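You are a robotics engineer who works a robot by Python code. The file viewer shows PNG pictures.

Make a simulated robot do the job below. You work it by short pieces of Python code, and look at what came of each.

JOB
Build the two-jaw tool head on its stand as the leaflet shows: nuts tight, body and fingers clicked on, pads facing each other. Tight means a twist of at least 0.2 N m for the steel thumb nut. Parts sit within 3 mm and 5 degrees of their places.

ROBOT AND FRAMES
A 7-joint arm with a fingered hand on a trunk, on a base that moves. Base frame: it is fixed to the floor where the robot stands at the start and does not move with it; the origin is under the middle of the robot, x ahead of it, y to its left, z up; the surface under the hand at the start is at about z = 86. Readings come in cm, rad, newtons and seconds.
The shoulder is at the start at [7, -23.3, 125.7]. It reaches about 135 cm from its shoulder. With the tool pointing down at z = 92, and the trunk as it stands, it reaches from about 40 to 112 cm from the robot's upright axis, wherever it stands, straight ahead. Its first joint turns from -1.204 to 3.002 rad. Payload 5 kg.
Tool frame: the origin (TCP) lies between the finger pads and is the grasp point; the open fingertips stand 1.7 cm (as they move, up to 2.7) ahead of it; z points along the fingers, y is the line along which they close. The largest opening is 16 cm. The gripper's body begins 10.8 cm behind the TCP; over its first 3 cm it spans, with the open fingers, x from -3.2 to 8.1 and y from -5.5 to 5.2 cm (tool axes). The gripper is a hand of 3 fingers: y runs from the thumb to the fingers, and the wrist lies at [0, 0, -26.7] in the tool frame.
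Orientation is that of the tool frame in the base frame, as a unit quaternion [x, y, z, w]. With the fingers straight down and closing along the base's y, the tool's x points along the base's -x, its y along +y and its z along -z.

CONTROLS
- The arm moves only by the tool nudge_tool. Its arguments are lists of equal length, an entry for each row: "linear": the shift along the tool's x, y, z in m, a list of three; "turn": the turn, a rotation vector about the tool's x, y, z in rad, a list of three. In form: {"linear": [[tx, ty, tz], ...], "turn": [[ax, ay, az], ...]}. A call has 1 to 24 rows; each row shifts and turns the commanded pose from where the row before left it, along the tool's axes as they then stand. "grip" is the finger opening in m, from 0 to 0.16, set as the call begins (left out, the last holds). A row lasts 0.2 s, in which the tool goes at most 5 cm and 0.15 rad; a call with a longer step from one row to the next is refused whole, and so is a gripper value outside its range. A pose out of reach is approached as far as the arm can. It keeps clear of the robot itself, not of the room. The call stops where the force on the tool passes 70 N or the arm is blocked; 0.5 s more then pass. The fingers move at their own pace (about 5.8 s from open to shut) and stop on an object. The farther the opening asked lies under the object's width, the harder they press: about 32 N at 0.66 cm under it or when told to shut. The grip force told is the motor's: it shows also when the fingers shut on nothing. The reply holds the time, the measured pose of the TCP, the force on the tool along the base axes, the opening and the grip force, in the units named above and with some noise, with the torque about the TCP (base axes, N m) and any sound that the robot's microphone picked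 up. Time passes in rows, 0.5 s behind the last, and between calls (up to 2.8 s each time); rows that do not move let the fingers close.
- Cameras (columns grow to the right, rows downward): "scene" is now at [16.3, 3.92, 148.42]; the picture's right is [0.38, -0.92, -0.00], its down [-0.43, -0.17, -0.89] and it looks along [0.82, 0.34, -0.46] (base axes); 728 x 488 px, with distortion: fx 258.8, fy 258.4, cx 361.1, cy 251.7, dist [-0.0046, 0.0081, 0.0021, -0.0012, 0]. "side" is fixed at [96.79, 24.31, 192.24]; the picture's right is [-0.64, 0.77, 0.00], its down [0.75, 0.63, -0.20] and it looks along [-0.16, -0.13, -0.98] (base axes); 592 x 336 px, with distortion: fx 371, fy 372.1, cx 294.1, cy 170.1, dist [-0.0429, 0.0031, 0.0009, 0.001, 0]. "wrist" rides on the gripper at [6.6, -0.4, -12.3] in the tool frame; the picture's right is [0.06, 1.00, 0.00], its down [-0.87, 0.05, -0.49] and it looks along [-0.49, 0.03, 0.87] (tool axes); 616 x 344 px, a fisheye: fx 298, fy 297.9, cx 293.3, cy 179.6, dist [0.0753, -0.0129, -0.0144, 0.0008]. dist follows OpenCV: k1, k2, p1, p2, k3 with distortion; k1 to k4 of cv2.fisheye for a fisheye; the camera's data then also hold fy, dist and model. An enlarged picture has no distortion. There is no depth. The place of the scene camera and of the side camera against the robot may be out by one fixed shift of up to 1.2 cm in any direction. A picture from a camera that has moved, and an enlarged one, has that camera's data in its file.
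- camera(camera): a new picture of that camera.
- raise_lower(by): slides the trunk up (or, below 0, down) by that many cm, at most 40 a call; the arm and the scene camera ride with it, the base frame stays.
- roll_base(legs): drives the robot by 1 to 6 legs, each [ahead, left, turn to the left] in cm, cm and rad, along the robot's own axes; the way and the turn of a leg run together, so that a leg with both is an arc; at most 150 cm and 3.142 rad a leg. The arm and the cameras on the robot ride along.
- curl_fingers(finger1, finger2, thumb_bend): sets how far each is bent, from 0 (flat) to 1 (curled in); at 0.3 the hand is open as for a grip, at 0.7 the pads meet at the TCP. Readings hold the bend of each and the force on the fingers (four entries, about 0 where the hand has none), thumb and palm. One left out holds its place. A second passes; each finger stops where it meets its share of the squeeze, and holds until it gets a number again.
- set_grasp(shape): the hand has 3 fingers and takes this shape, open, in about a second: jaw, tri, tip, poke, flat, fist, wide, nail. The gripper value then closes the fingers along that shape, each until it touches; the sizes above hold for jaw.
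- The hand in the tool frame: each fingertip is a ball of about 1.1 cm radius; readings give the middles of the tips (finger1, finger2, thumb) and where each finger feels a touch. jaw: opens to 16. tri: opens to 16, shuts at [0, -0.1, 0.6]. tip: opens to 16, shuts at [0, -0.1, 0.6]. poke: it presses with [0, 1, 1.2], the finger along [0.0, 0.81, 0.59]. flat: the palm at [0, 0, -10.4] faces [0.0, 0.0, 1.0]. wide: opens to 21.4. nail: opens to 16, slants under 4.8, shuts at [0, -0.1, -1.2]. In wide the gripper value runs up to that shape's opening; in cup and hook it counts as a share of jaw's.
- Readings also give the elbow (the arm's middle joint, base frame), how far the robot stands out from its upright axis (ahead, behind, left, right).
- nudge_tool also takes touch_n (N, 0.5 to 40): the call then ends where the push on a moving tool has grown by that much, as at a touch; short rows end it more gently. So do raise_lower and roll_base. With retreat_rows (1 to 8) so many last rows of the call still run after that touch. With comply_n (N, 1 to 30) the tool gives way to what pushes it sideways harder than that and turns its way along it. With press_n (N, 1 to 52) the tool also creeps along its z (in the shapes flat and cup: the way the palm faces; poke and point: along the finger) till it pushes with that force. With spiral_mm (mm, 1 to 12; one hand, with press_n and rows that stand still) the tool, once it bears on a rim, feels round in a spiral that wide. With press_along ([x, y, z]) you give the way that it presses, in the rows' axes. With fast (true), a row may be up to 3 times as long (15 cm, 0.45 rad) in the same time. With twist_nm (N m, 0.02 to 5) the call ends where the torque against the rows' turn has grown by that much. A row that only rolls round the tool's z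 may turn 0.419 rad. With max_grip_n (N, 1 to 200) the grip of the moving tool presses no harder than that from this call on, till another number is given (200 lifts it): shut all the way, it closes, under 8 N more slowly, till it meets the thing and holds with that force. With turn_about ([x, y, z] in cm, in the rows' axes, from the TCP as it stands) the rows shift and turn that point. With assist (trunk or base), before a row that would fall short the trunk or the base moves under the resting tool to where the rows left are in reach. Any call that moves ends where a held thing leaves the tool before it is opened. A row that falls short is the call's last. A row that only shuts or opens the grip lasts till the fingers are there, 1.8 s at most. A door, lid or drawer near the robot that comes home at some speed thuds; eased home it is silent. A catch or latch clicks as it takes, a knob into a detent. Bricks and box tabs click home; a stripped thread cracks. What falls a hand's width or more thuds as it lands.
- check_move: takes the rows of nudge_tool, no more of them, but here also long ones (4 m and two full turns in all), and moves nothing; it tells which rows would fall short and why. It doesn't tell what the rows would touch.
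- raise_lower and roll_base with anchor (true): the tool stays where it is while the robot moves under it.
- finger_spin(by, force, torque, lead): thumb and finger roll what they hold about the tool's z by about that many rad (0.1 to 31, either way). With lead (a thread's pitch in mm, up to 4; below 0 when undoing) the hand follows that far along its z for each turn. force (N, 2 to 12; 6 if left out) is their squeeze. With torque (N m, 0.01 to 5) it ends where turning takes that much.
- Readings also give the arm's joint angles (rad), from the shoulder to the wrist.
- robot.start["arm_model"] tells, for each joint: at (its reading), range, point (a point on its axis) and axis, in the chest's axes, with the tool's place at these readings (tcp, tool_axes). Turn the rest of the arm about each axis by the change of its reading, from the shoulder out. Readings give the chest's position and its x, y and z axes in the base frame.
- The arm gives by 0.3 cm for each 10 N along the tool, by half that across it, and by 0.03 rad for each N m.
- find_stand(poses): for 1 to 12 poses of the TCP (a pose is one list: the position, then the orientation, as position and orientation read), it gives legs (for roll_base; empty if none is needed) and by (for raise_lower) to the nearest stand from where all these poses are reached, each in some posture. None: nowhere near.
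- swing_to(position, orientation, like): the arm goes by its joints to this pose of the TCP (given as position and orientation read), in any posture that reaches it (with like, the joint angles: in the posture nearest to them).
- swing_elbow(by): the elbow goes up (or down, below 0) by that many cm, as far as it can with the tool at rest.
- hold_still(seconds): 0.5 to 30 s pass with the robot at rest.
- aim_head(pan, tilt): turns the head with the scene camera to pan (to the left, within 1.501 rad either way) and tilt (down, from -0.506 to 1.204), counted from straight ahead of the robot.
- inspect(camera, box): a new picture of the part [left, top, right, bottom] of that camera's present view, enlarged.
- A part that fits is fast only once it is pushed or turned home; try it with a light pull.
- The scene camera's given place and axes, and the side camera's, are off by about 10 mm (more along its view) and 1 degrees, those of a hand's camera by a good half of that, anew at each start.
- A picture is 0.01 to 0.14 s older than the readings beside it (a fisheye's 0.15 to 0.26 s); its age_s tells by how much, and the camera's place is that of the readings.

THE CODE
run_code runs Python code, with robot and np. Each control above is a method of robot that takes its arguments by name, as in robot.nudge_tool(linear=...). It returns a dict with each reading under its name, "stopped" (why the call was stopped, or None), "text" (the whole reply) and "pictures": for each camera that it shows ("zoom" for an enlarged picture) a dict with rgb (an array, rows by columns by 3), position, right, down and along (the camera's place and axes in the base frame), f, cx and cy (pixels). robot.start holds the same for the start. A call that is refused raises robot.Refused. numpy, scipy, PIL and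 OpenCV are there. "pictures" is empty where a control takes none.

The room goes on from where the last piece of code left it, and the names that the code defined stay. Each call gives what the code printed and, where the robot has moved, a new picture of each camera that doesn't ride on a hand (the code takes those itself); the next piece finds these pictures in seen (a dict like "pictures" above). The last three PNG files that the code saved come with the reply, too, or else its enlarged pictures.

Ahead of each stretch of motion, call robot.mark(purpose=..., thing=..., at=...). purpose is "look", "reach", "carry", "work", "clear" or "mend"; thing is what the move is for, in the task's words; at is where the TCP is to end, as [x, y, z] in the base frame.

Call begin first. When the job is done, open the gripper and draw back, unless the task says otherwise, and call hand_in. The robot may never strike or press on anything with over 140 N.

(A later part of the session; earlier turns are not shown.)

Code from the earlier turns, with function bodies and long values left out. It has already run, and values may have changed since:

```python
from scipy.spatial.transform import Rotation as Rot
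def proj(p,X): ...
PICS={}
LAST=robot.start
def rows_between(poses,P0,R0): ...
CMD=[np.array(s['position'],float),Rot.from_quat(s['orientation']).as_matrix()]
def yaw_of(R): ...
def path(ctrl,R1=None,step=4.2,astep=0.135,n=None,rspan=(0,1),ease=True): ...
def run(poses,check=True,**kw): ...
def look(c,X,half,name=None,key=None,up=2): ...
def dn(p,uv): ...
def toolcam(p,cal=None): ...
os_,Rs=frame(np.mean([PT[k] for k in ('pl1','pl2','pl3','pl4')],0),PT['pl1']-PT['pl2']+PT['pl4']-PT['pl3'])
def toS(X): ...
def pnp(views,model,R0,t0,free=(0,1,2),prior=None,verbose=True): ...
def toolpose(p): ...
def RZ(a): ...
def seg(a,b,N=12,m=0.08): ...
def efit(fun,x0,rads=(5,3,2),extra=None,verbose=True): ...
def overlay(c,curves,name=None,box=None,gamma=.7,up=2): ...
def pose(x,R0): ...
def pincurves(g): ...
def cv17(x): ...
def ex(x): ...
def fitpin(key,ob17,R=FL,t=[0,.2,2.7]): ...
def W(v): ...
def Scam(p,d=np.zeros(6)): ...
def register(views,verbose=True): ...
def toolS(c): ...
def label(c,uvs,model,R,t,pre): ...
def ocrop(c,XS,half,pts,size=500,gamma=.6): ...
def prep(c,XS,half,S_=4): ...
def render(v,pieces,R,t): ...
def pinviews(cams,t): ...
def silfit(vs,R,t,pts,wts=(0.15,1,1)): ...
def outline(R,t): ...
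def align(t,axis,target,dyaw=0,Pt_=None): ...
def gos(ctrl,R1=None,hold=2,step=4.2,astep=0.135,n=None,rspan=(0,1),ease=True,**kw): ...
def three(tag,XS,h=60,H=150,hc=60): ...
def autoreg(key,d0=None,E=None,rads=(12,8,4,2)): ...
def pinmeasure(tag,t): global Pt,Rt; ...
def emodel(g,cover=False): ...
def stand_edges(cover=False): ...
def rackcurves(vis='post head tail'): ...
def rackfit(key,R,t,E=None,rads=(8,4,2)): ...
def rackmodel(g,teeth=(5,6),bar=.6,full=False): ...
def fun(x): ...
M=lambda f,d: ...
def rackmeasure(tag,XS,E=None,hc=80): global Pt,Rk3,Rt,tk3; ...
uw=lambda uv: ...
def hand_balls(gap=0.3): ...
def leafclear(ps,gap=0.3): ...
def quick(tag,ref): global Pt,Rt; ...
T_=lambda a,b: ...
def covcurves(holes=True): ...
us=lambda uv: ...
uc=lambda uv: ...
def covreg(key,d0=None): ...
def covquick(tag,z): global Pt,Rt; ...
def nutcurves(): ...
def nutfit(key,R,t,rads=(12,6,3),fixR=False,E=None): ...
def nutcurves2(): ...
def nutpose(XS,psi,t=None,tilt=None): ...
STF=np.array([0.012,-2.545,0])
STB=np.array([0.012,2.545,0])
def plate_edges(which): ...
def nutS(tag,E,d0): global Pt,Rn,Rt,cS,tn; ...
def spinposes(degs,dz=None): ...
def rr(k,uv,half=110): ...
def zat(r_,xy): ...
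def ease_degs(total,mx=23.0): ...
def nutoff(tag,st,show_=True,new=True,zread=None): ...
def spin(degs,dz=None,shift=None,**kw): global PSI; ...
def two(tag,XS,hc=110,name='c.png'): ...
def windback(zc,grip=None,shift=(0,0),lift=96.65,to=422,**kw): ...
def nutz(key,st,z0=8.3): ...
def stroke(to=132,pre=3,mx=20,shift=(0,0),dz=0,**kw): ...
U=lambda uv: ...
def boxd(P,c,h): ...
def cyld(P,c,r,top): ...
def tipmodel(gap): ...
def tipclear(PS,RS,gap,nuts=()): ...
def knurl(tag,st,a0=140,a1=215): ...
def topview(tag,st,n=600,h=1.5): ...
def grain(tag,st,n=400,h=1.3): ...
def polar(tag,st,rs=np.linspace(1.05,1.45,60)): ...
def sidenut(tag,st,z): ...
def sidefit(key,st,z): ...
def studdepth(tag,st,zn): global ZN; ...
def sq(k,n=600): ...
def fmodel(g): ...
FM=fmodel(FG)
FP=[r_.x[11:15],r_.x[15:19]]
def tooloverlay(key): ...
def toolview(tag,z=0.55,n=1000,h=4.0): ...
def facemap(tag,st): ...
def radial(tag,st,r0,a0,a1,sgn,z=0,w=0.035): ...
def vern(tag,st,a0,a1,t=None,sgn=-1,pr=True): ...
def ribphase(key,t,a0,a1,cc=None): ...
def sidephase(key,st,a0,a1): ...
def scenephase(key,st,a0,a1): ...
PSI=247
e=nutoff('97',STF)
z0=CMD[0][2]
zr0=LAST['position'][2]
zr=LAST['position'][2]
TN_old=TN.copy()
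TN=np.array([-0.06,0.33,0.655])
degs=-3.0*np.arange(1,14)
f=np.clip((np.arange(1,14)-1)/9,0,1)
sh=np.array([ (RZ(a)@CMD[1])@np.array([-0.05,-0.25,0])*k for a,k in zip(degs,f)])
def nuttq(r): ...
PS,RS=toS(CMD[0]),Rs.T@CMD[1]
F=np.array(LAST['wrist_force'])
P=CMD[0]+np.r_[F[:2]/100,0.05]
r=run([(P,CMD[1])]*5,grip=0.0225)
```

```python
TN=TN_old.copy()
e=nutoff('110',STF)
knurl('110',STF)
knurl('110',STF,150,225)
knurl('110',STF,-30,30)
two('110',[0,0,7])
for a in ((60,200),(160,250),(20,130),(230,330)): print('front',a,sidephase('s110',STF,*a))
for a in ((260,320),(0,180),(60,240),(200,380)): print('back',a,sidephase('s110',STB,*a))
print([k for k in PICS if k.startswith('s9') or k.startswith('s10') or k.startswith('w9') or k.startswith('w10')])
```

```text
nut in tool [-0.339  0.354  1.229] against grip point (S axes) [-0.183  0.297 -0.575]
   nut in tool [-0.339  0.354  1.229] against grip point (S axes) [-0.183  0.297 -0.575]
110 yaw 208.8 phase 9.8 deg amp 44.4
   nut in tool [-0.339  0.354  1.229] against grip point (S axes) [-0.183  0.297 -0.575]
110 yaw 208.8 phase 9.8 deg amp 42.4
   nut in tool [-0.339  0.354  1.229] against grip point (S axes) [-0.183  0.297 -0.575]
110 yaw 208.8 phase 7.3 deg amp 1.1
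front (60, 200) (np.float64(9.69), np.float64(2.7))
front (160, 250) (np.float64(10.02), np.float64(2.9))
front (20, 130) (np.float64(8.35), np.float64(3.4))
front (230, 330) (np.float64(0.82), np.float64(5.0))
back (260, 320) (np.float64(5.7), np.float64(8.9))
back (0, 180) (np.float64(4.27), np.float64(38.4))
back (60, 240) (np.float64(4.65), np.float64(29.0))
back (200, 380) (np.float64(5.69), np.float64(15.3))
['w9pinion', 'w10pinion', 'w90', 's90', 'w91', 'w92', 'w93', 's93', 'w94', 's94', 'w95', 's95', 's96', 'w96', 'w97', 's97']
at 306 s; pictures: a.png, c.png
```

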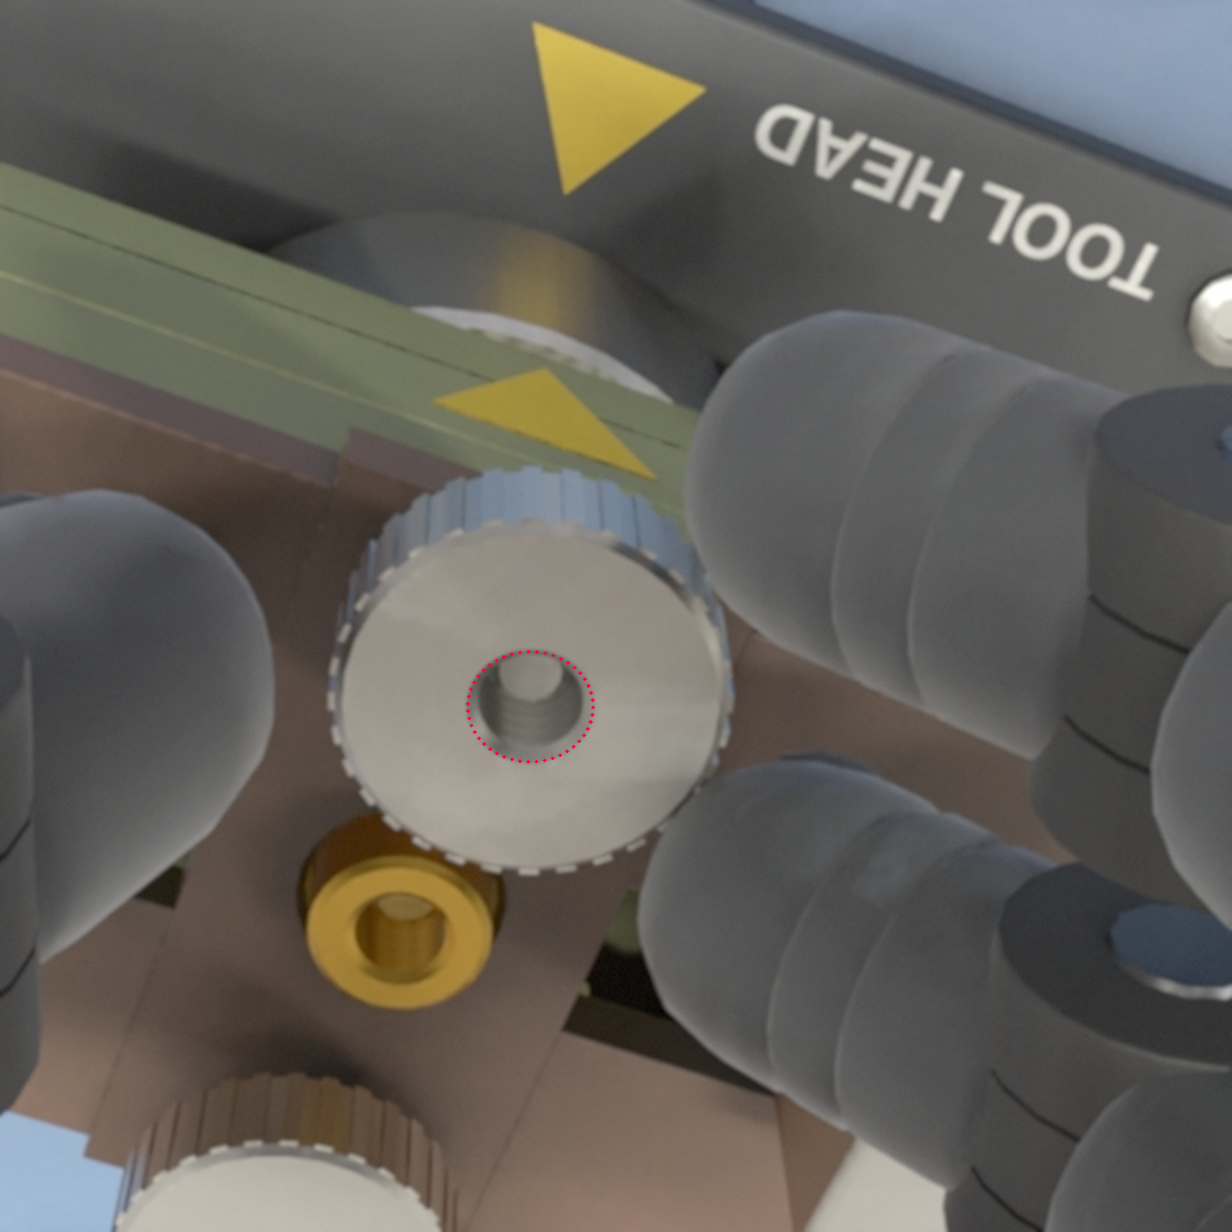

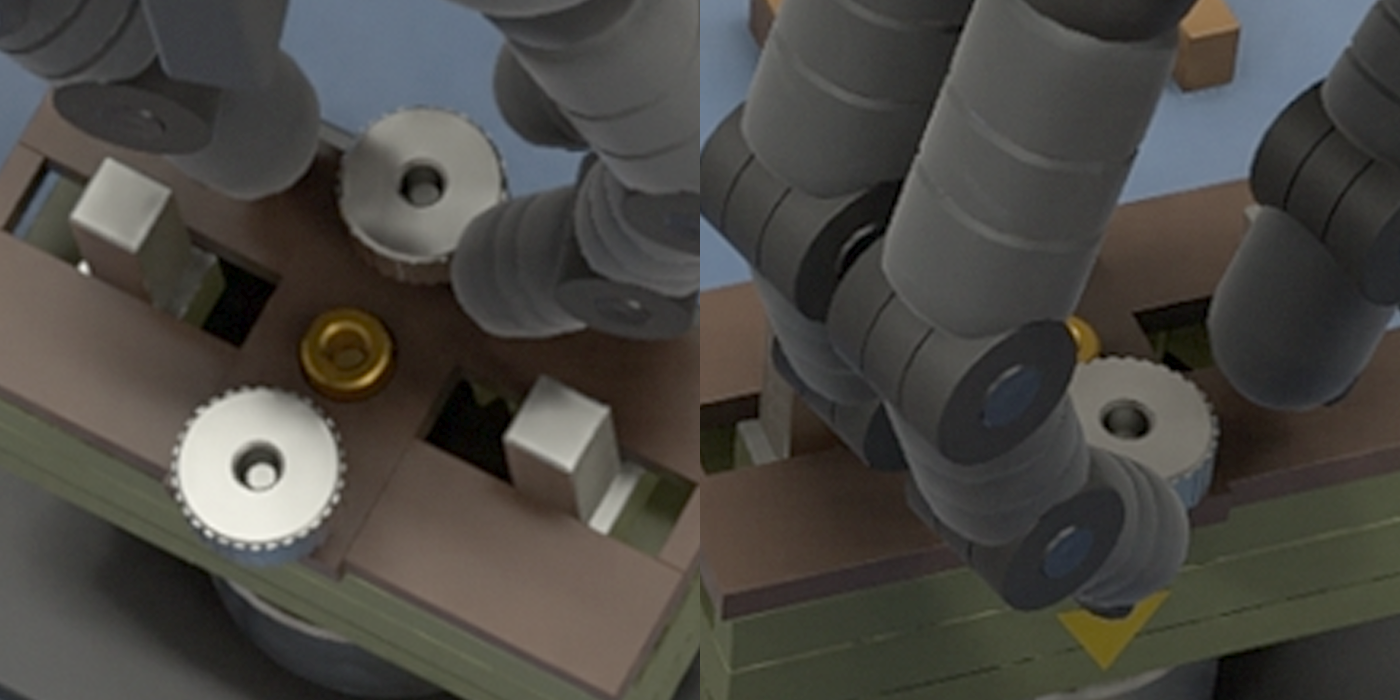

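```python
def frame(a,up):
    a=a/np.linalg.norm(a); b=up-a*(up@a); b/=np.linalg.norm(b); return np.stack([a,b,np.cross(a,b)],1)
def grasp_in_part(C1,CT,lean):
    C1=np.array(C1,float);CT=np.array(CT,float); L=np.linalg.norm(C1-CT); y=np.sqrt(L*L-1.48**2-0.24**2)/2
    a=np.array([1.48,y,0.66]); b=np.array([0,-y,0.42]); Ft=frame(a-b,np.array([0,0,-1.])); Fp=frame(C1-CT,np.array([0,0,1.]))
    R=Fp@Ft.T; ax=Fp[:,0]
    for s in (1,-1):
        R2=Rot.from_rotvec(s*ax*np.radians(lean)).as_matrix()@R
        if R2[2,0]<R[2,0]: break
    return (C1+CT)/2-R2@(a+b)/2,R2
G1=grasp_in_part([1.84,0,4.65],[-1.25,0,5.03],15); G2=grasp_in_part([0.04,1.77,3.85],[0.04,-1.77,3.95],15)
ZT=86.05
def pickpose(i,G): 
    R=RZ(FP[i][3]); return np.r_[FP[i][:2],ZT]+R@G[0],R@G[1]
def placepose(x,yaw,G,z=6.7):
    R=RZ(yaw); return W([x,0,z])+R@G[0],R@G[1]
def wallclear(P,R,gap): return min(114.1-(P+R@np.array(c))@Rs[:,1]-r for c,r in hand_balls(gap)+[([0,0,-13.5],5.3)])
PK1=pickpose(0,G1);PK2=pickpose(1,G2);PL1=placepose(-3.7,281.9,G1);PL2=placepose(3.7,101.9,G2)
for n,(P,R) in dict(pk1=PK1,pl1=PL1,pk2=PK2,pl2=PL2).items():
    print(n,P,'yaw',yaw_of(R),'z',R[:,2],'wall',wallclear(P,R,3.5),'leaf',leafclear([(P,R),(P+[0,0,4],R)],3.5))
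mid1=(W([-8,18,16]),Rot.from_matrix([PK1[1],PL1[1]]).mean().as_matrix()); mid2=(W([-8,18,16]),Rot.from_matrix([PK2[1],PL1[1]]).mean().as_matrix())
print(yaw_of(mid1[1]),yaw_of(mid2[1]))
L,T=rows_between([(W([-3,15,14]),CMD[1]),PK1,mid1,PL1,mid2,PK2,PL2],CMD[0],CMD[1])
print(robot.check_move(linear=L,turn=T)['text'])
print(robot.start['arm_model'])
```

```text
pk1 [106.031  25.734  91.595] yaw 188.08852524234013 z [ 0.234  0.117 -0.965] wall 1.3973475345795974 leaf 27.49395164640115
pl1 [71.764 -6.622 98.965] yaw 344.32397025658776 z [-0.261 -0.013 -0.965] wall 33.28883800684822 leaf 1.8808507299363724
pk2 [102.995  36.532  90.634] yaw 182.91078688960215 z [ 0.209  0.157 -0.965] wall 1.9683880498120514 leaf 27.16204518482946
pl2 [ 73.987 -13.164  98.004] yaw 256.92885285091006 z [-0.093  0.244 -0.965] wall 36.58427835358948 leaf 9.070722670514343
266.20624774946396 263.41682734146497
every row is in reach
fingertips at the last pose, as now bent (base frame): [[71.5, -14.1, 97.3], [72.2, -11.2, 97.8], [76.4, -13.6, 97.0]]
{'at': [2.18411, 0.56915, -1.83713, 1.94133, -1.46119, 0.49934, 1.33029], 'range': [[-1.15192, 2.96706], [-0.40143, 2.56563], [-2.56563, 2.56563], [0.03491, 2.51327], [-1.46608, 1.46608], [-2.00713, 2.00713], [-3.00197, 3.00197]], 'point': [[6.46, -14.1, 0.13], [6.46, -22.9, 0.16], [18.03, -31.95, 8.41], [47.2, -50.01, 27.97], [62.64, -10.39, 25.6], [67.08, -11.52, 17.36], [67.13, -11.55, 11.86]], 'axis': [[0.0, -1.0, 0.0034], [0.5791, -0.0028, -0.8153], [0.6867, -0.5373, 0.4896], [-0.443, 0.2247, 0.8679], [0.8488, -0.2065, 0.4867], [0.2384, 0.9712, -0.0037], [0.0077, -0.0057, -1.0]], 'slides': [False, False, False, False, False, False, False], 'tcp': [67.29, -11.67, -9.31], 'tool_axes': [[-1.0, 0.0001, -0.0077], [0.0001, 1.0, -0.0057], [0.0077, -0.0057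, -1.0]]}
at 306 s; pictures: scene, side
```

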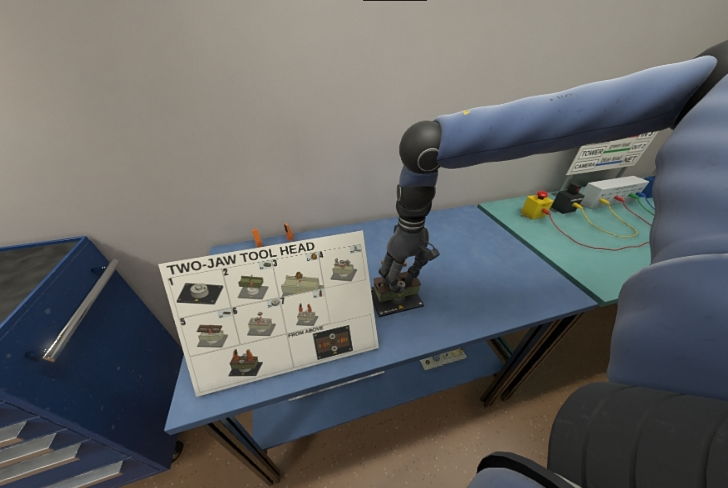

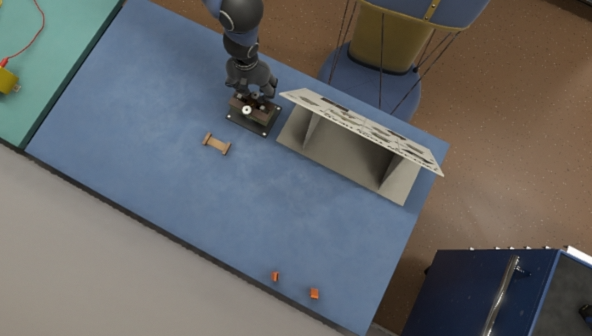

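```python
H1=PK1[0]+[0,0,3.6]
ps=path([CMD[0]+[0,0,4.5],W([0.3,4,14.5]),W([-3,15,14.5]),H1+[-3,-2,5.5],H1],PK1[1],rspan=(0.25,0.9))
print(len(ps),leafclear(ps,3.5),min(wallclear(P,R,3.5) for P,R in ps)); print(np.array([toS(p[0]) for p in ps[:4]]), np.array([p[0]-H1 for p in ps[-4:]]))
if leafclear(ps,3.5)>2 and len(ps)<=22:
    robot.mark(purpose='reach',thing='first orange finger',at=PK1[0].tolist())
    r=run(ps+[ps[-1]]*2,grip=0.036); print(r['elbow'])
    X1=np.r_[FP[0][:2],ZT]
    look('wrist',X1+[0,0,4],85,'a.png','w111'); look('wrist',X1+[0,0,4],170,'b.png','w111b'); look('side',X1+[0,0,10],70,'c.png','s111')
```

```text
16 2.9711895397188415 1.3973475345795974
[[ 0.382 -2.792 10.768]
 [ 0.362 -1.203 13.478]
 [ 0.184  2.701 14.287]
 [-0.572  6.662 14.469]] [[-4.748 -5.721  4.439]
 [-2.538 -2.639  3.072]
 [-0.791 -0.651  1.244]
 [ 0.     0.     0.   ]]
time: 309.4 | wrist_force: [0.7, 0.4, 0.4] | mean force: [0.28, 0.34, -0.29] | torque: [-0.04, 0.0, 0.02] | finger_gap: 3.43 | gripper_force: 0.0 | finger forces: [0.1, 0.0, 0.1, 0.0, 0.1, 0.0] | fingertips: [[1.49, 2.79, 0.68], [-1.47, 2.78, 0.75], [0.09, -2.95, 0.44]] | joint angles: [1.883, 0.358, -2.075, 1.299, -1.086, 0.185, 1.182] | joints allow a turn about the tool's z of: [1.92, -4.363]
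  pos [106.12  25.56  95.05] yaw 187.71 zax [ 0.232  0.118 -0.966] | pos-cmd [ 0.089 -0.174 -0.145] rot-cmd(deg) [ 0.148  0.142 -0.337]
[75.97, -14.13, 140.08]
at 309 s; pictures: scene, side, a.png, b.png, c.png
```

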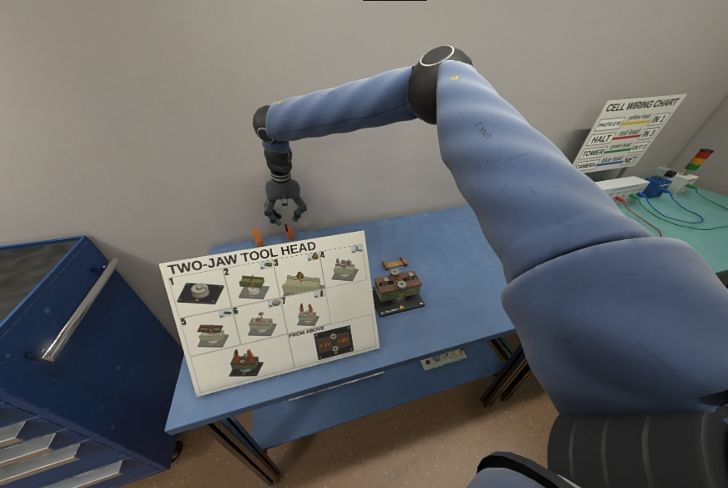

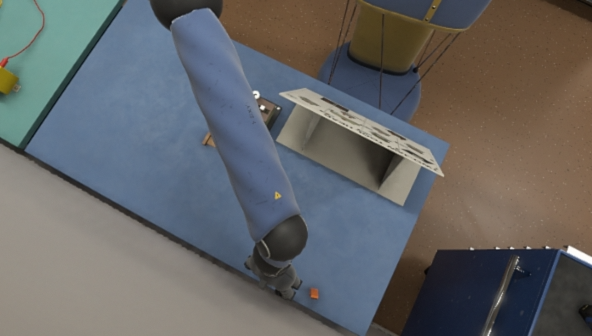

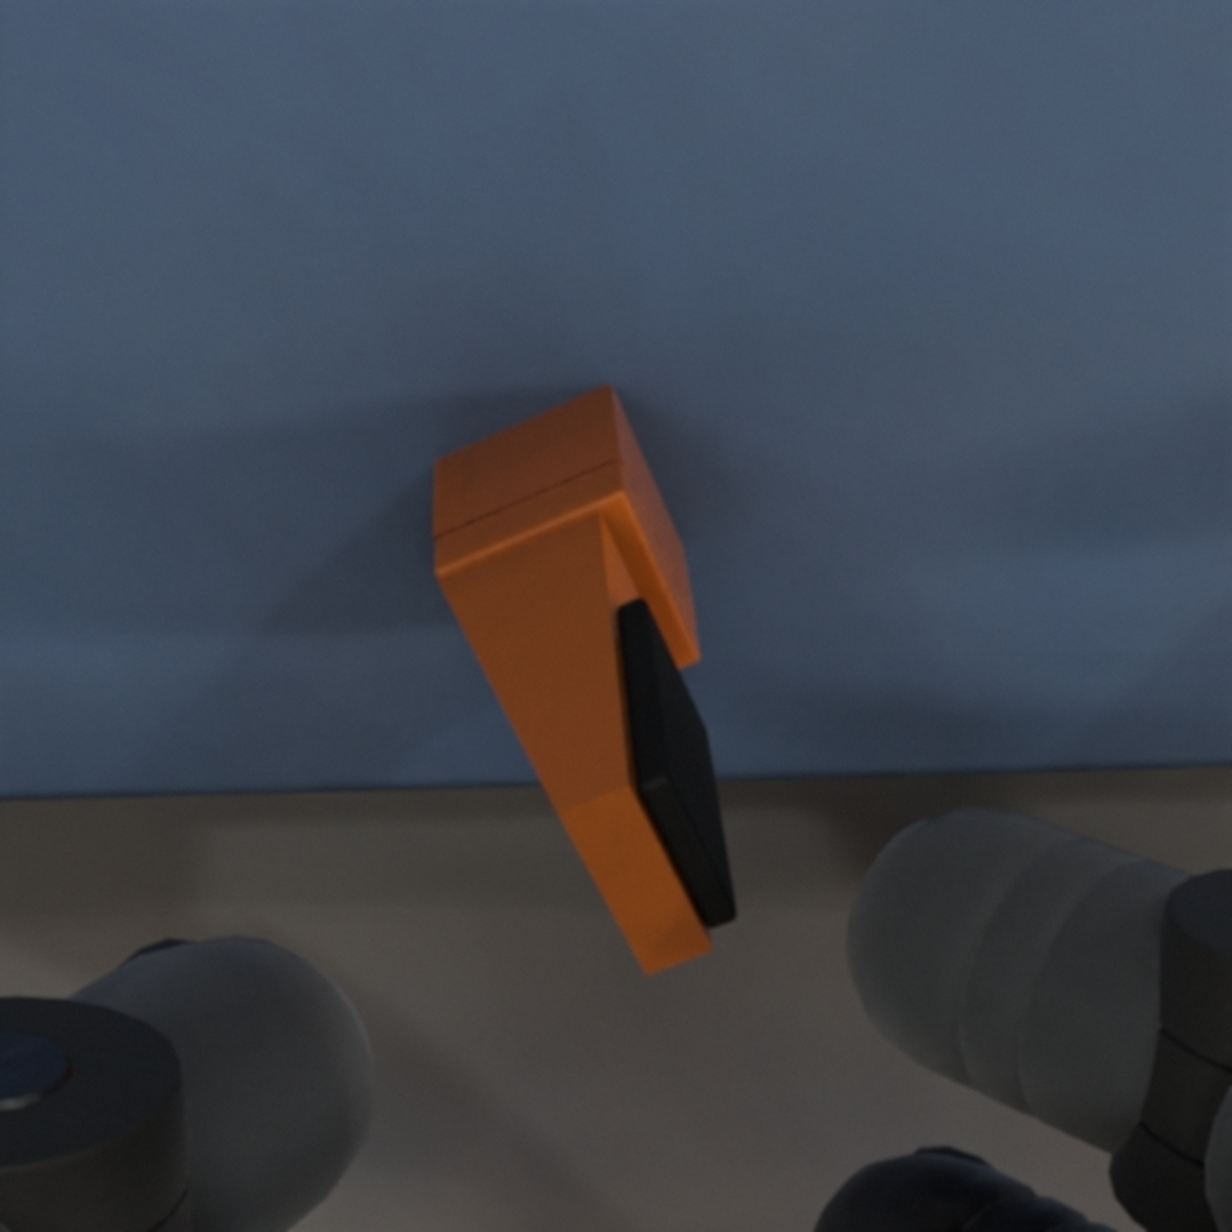

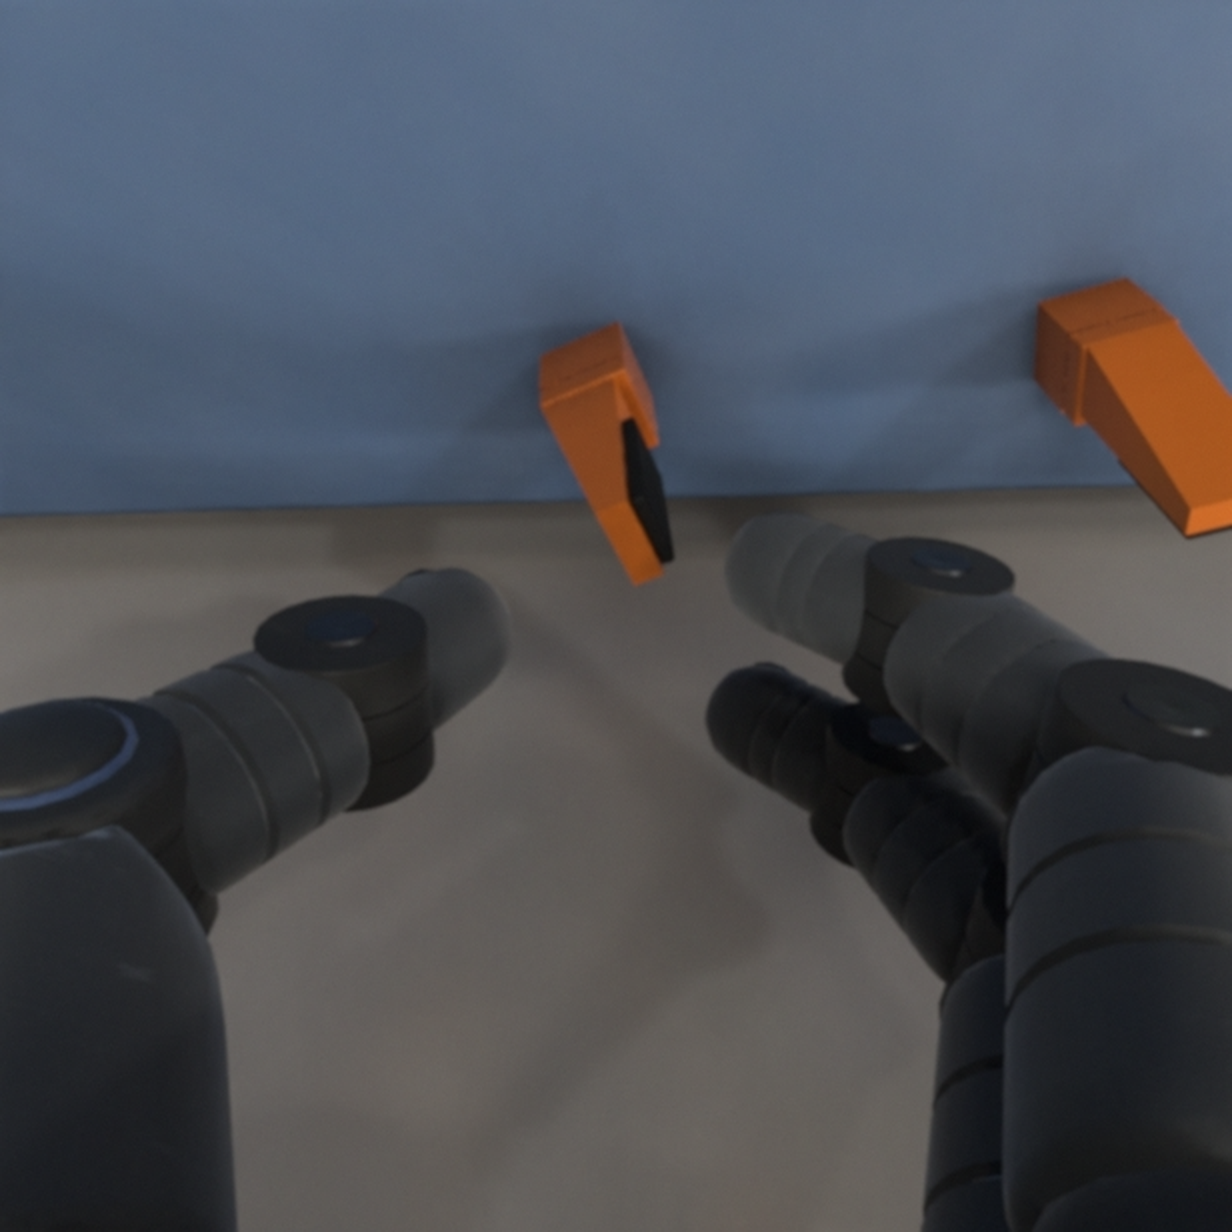

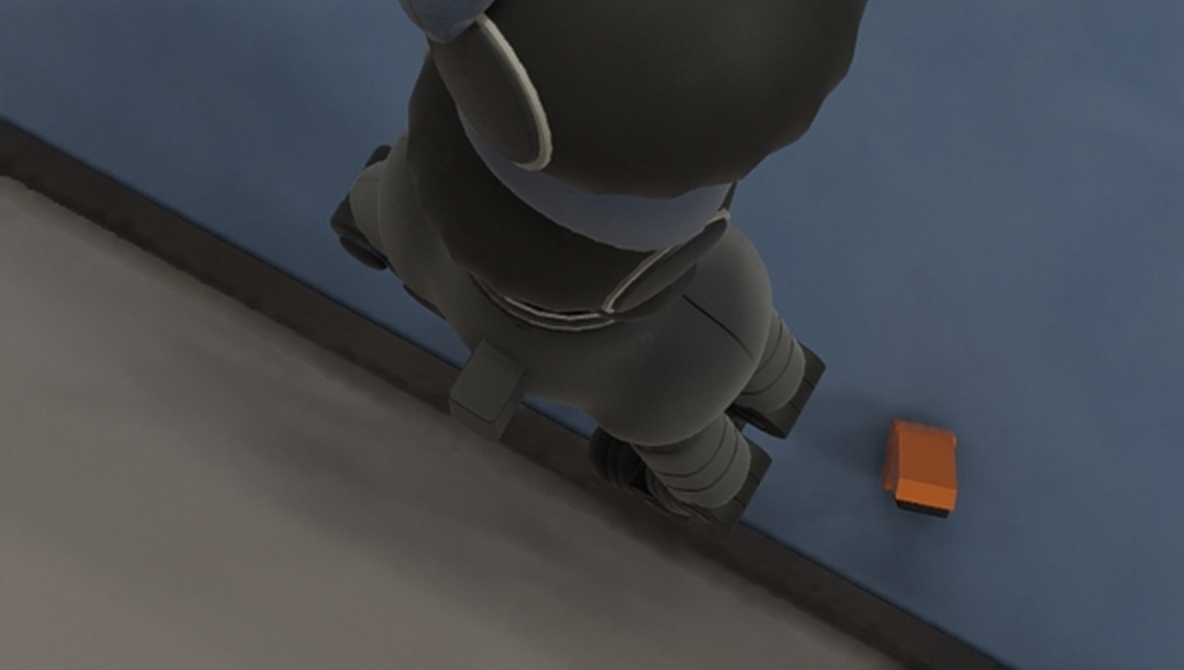

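```python
ob={'bp+':(611,385),'bb+':(435,461),'sb+':(435,577),'sp+':(622,492),'sp-':(701,660),'tb+':(561,811),'tp+':(628,787),'tb-':(647,976),'tp-':(714,951),'pt+':(665,780),'pt-':(738,917),'pb+':(644,598),'rp+':(601,514)}
p=PICS['w111']; c=toolcam(p); Pw,Rw=toolpose(p); print(Pw,p['tcp'],np.degrees(Rot.from_matrix(Rw@CMD[1].T).as_rotvec()))
R0=Rw.T@RZ(FP[0][3]); t0=Rw.T@(X1-Pw); print(t0)
for fr in ((0,1,2),(2,)):
    R,t=pnp([(c,ob)],FM,R0,t0,free=fr); print('world',Pw+Rw@t,yaw_of(Rw@R),'pinch in tool',t+R@[0.3,0,4.84], 'rel world',Rw@(t+R@[0.3,0,4.84]))
    print({k:tuple(np.round((proj(c,R@FM[k]+t)[0]-dn(c,v))*2,1)) for k,v in ob.items()})
# second finger from this station
X2=np.r_[FP[1][:2],ZT]; look('wrist',X2+[0,0,4],70,'b.png','w111c')
```

```text
[106.353  25.565  95.162] [106.12  25.56  95.05] [ 0.05   0.136 -0.357]
[ 2.964 -0.738  8.617]
   rms 1.09 sd [0.009 0.007 0.042 0.002 0.001 0.003] t [ 2.844 -0.785  8.724] rot [ 0.284  0.084 -0.253]
world [105.767  25.438  85.972] 125.41134124917465 pinch in tool [ 1.769 -0.105  4.045] rel world [-0.744  0.137 -4.35 ]
{'bp+': (np.float64(-0.4), np.float64(2.0)), 'bb+': (np.float64(1.2), np.float64(3.3)), 'sb+': (np.float64(-0.2), np.float64(-3.3)), 'sp+': (np.float64(2.9), np.float64(-0.0)), 'sp-': (np.float64(-0.5), np.float64(-2.0)), 'tb+': (np.float64(-2.3), np.float64(4.6)), 'tp+': (np.float64(2.7), np.float64(0.4)), 'tb-': (np.float64(-0.4), np.float64(-1.4)), 'tp-': (np.float64(0.0), np.float64(-1.3)), 'pt+': (np.float64(1.2), np.float64(-3.8)), 'pt-': (np.float64(-0.5), np.float64(3.2)), 'pb+': (np.float64(-2.1), np.float64(1.3)), 'rp+': (np.float64(-1.8), np.float64(-3.1))}
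   rms 1.14 sd [0.009 0.003 0.028 0.003] t [ 2.85  -0.769  8.655] rot [ 0.    -0.    -0.161]
world [105.742  25.445  86.039] 125.50366588461642 pinch in tool [ 1.793 -0.106  3.969] rel world [-0.785  0.125 -4.283]
{'bp+': (np.float64(1.0), np.float64(2.3)), 'bb+': (np.float64(2.1), np.float64(4.0)), 'sb+': (np.float64(-0.1), np.float64(-3.1)), 'sp+': (np.float64(3.6), np.float64(-0.3)), 'sp-': (np.float64(0.8), np.float64(-1.3)), 'tb+': (np.float64(-3.7), np.float64(4.0)), 'tp+': (np.float64(1.6), np.float64(-0.5)), 'tb-': (np.float64(-0.9), np.float64(-0.7)), 'tp-': (np.float64(-0.1), np.float64(-0.7)), 'pt+': (np.float64(0.4), np.float64(-4.6)), 'pt-': (np.float64(-0.5), np.float64(3.6)), 'pb+': (np.float64(-1.9), np.float64(0.8)), 'rp+': (np.float64(-1.2), np.float64(-3.2))}
at 309 s; pictures: b.png
```

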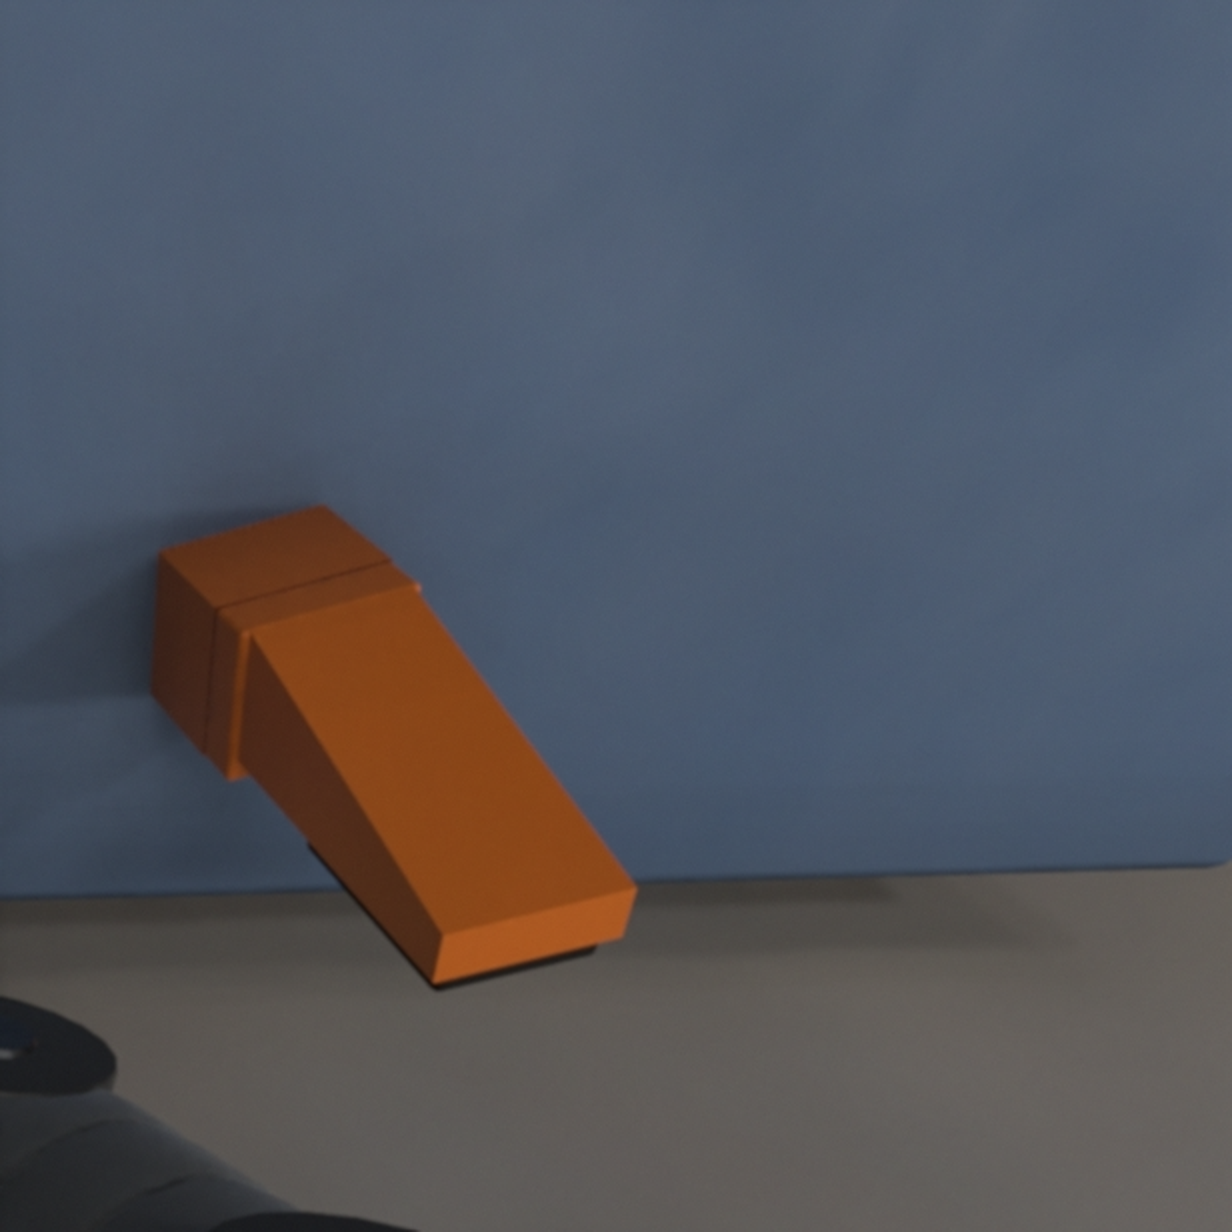

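```python
ob2={'bb-':(160,552),'bb+':(324,505),'bp-':(152,691),'sp-':(229,782),'sb-':(243,633),'sb+':(422,585),'tb-':(444,935),'tb+':(638,887),'tp-':(436,985),'tp+':(624,938),'rb-':(253,637)}
c2=toolcam(PICS['w111c']); R2,t2=pnp([(c2,ob2)],FM,Rw.T@RZ(FP[1][3]),Rw.T@(X2-Pw),free=(2,)); print('f2 world',Pw+Rw@t2,yaw_of(Rw@R2),'in reading terms',p['tcp']+Rw@t2)
F2READ=(p['tcp']+Rw@t2,yaw_of(Rw@R2))
def fedges(names): return [seg(FM[a],FM[b],max(5,int(np.linalg.norm(FM[a]-FM[b])*7)),0.12) for a,b in names]
E1=fedges([('bb+','bp+'),('bb+','sb+'),('rb+','tb+'),('tb+','tb-'),('tb-','tp-'),('bp+','bp-')])
Rf,tf=R,t
P=CMD[0]+CMD[1]@(t+R@G1[0]); Rn=CMD[1]@R@G1[1]; print(P-CMD[0])
r=gos([P],Rn,hold=2,step=1.0,grip=0.024)
Rf=G1[1].T; tf=-Rf@G1[0]
look('wrist',X1+[0,0,4],90,None,'w112')
Rf,tf=rackfit('w112',Rf,tf,E1,rads=(10,5,2)); print('pinch in tool',tf+Rf@[0.295,0,4.84])
overlay(toolcam(PICS['w112']),[X@Rf.T+tf for X in E1],'a.png');
```

```text
rms 0.98 sd [0.007 0.018 0.028 0.003] t [ 4.598 10.657  9.072] rot [-0.    -0.     0.626]
f2 world [102.397  36.517  86.139] 28.508302488157973 in reading terms [102.164  36.513  86.027]
[-0.191  0.152 -3.579]
time: 311.0 | wrist_force: [-0.1, 0.2, -0.7] | mean force: [0.12, 0.26, 0.06] | torque: [0.03, -0.01, 0.01] | finger_gap: 2.43 | gripper_force: 0.1 | finger forces: [0.0, 0.0, 0.0, 0.0, 0.1, 0.0] | fingertips: [[1.57, 2.32, 0.56], [-1.47, 2.24, 0.57], [-0.02, -2.46, 0.53]] | joint angles: [1.848, 0.356, -2.093, 1.304, -1.045, 0.15, 1.192] | joints allow a turn about the tool's z of: [1.92, -4.363]
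  pos [106.09  25.55  91.46] yaw 187.72 zax [ 0.238  0.117 -0.964] | pos-cmd [ 0.25  -0.336 -0.156] rot-cmd(deg) [ 0.117 -0.084 -0.556]
   efit med 0.09 inl 90/92
w112 [ 2.023 -0.517  4.948] [-0.078  0.137  0.151]
pinch in tool [0.963 0.143 0.262]
at 311 s; pictures: scene, side, a.png
```

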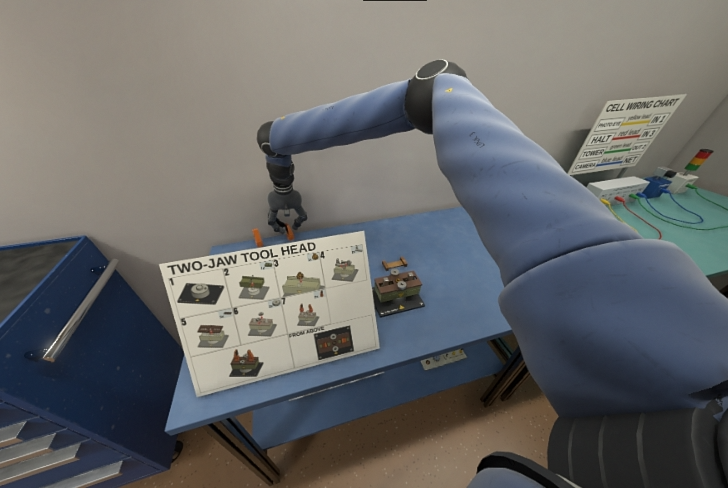

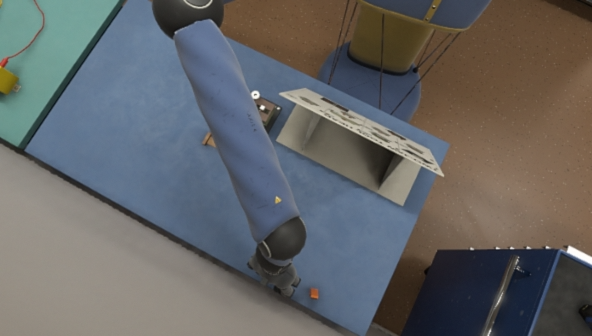

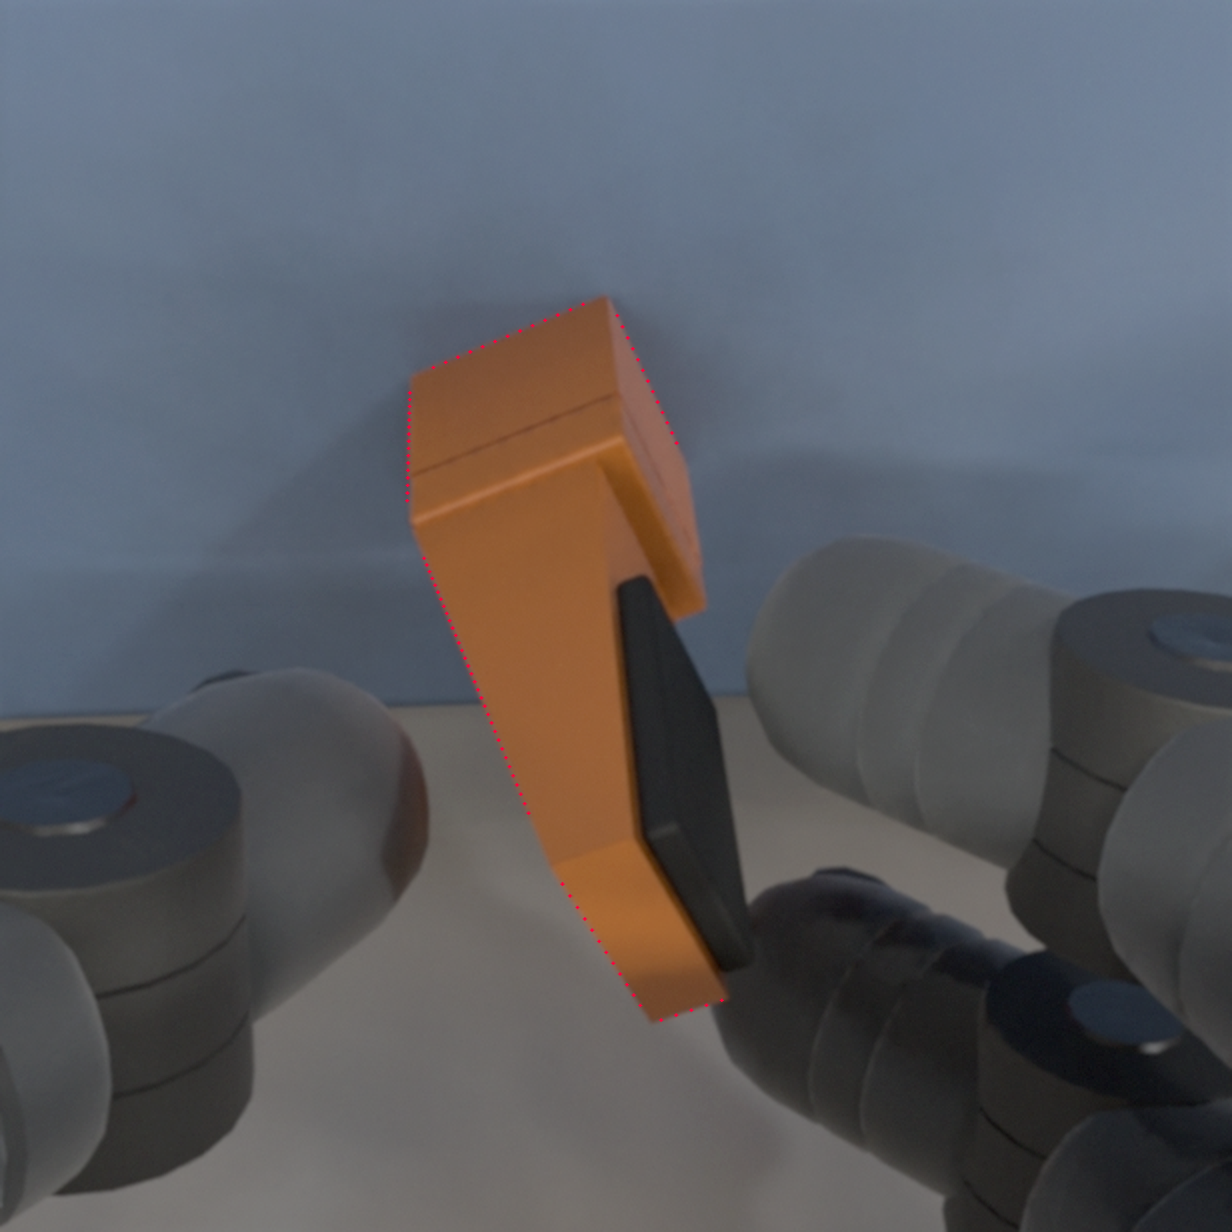

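```python
P=CMD[0]+CMD[1]@[0.15,0.2,-0.08]
r=run([(P,CMD[1])]*8,grip=0,max_grip_n=16)
def fcheck(tag,E=None,rads=(14,7,3,2),pin=(0.295,0,4.84)):
    global Rf,tf
    E=E or E1
    look('wrist',np.array(LAST['position'])+CMD[1]@(tf+Rf@[0,0,3.5]),90,None,'w'+tag)
    Rf,tf=rackfit('w'+tag,Rf,tf,E,rads=rads); Pw,Rw=toolpose(PICS['w'+tag]); print('pinch in tool',tf+Rf@pin,'axis world',(Rw@Rf)[:,2],'yaw',yaw_of(Rw@Rf))
    overlay(toolcam(PICS['w'+tag]),[X@Rf.T+tf for X in E],'a.png')
    print('touch in part',[None if q is None else Rf.T@(np.array(q)-tf) for q in LAST.get('touch',[])])
tf=tf-[0.15,0.2,-0.08]; fcheck('113')
```

```text
time: 312.8 | wrist_force: [-0.6, -0.8, 0.1] | mean force: [0.07, 0.01, -0.01] | torque: [0.02, 0.02, 0.03] | finger_gap: 0.42 | gripper_force: 15.6 | finger forces: [10.6, 0.1, 0.1, 0.0, 10.9, 0.1] | fingertips: [[1.51, 1.5, 0.68], [-1.53, 0.07, 0.14], [0.07, -1.14, 0.46]] | touch: [[1.01, 0.86, 0.59], -, [0.47, -0.5, 0.67]] | joint angles: [1.848, 0.354, -2.091, 1.306, -1.049, 0.148, 1.196] | joints allow a turn about the tool's z of: [1.92, -4.363]
  pos [106.02  25.73  91.5 ] yaw 187.72 zax [ 0.238  0.117 -0.964] | pos-cmd [ 0.375 -0.322 -0.172] rot-cmd(deg) [ 0.117 -0.084 -0.556]
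   efit med 0.71 inl 50/92
w113 [ 1.555 -1.135  5.799] [  4.786   2.733 -14.953]
pinch in tool [ 0.147 -0.107  1.274] axis world [0.045 0.079 0.996] yaw 110.56112183774249
touch in part [array([1.374, 0.839, 5.368]), None, array([-0.062,  0.573,  5.249])]
at 313 s; pictures: scene, side, a.png
```

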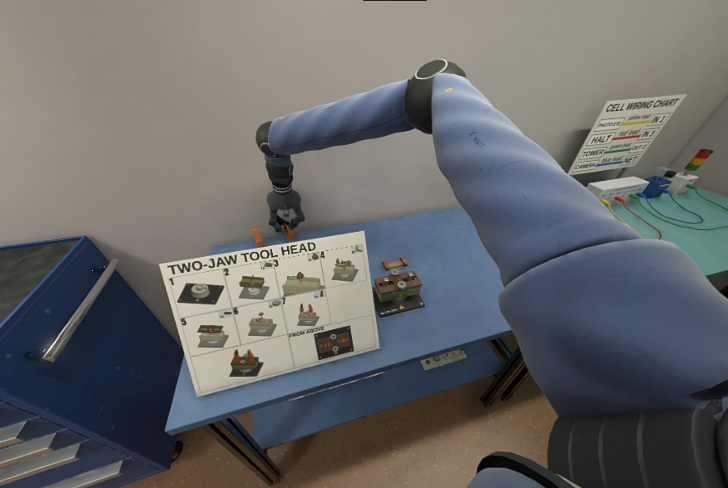

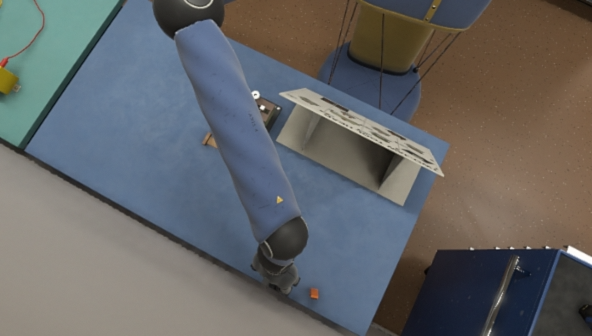

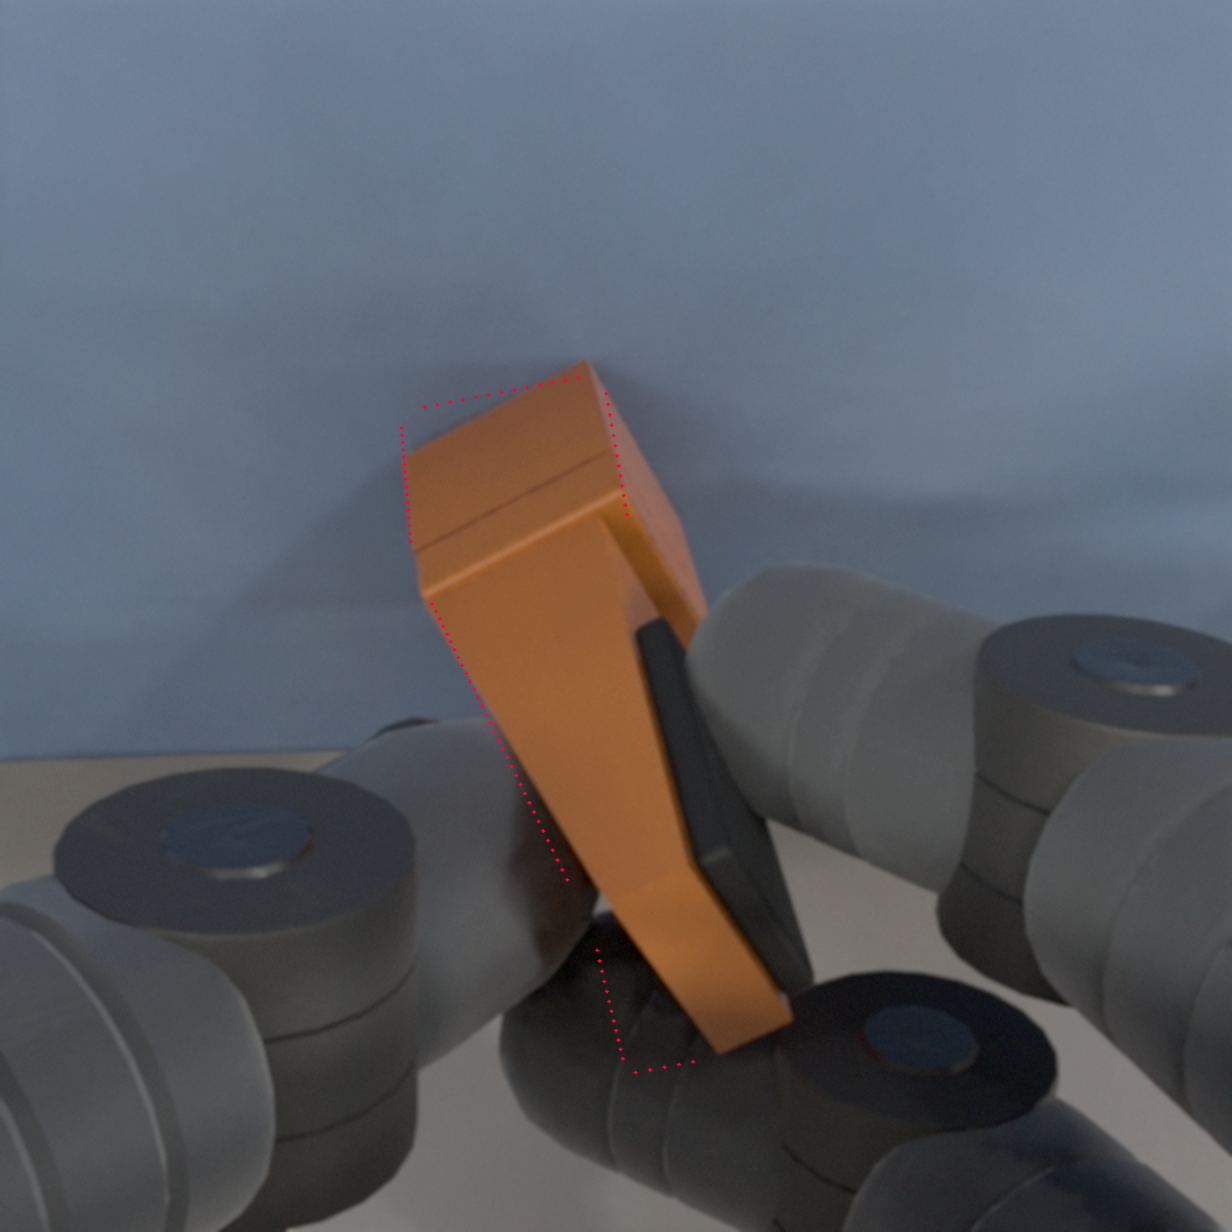

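```python
ob={'bp+':(586,359),'bb+':(404,458),'sb+':(422,600),'sp+':(624,492),'tb+':(609,902),'tp+':(693,865),'tb-':(721,1054),'tp-':(794,1019),'pt+':(727,849),'pt-':(816,982),'pb+':(663,618),'rp+':(600,517)}
Rf,tf=pnp([(toolcam(PICS['w113']),ob)],FM,G1[1].T,-G1[1].T@G1[0]); print('pinch',tf+Rf@[0.295,0,4.84])
fcheck('113',rads=(3,2))
print('tips in part',[Rf.T@(np.array(q)-tf) for q in LAST['fingertips']])
```

```text
rms 1.06 sd [0.01  0.007 0.029 0.002 0.001 0.003] t [ 1.587 -0.86   5.231] rot [0.667 5.549 3.475]
pinch [0.718 0.216 0.584]
   efit med 0.06 inl 92/92
w113 [ 1.662 -0.866  5.096] [ 0.089 -0.133 -0.059]
pinch in tool [0.78  0.205 0.45 ] axis world [-0.05   0.081  0.995] yaw 128.7007684918409
touch in part [array([ 0.978, -0.171,  4.767]), None, array([-0.46 ,  0.032,  4.575])]
tips in part [array([ 1.788, -0.098,  4.682]), array([-1.033, -1.759,  5.609]), array([-1.222,  0.074,  4.754])]
at 313 s; pictures: a.png
```

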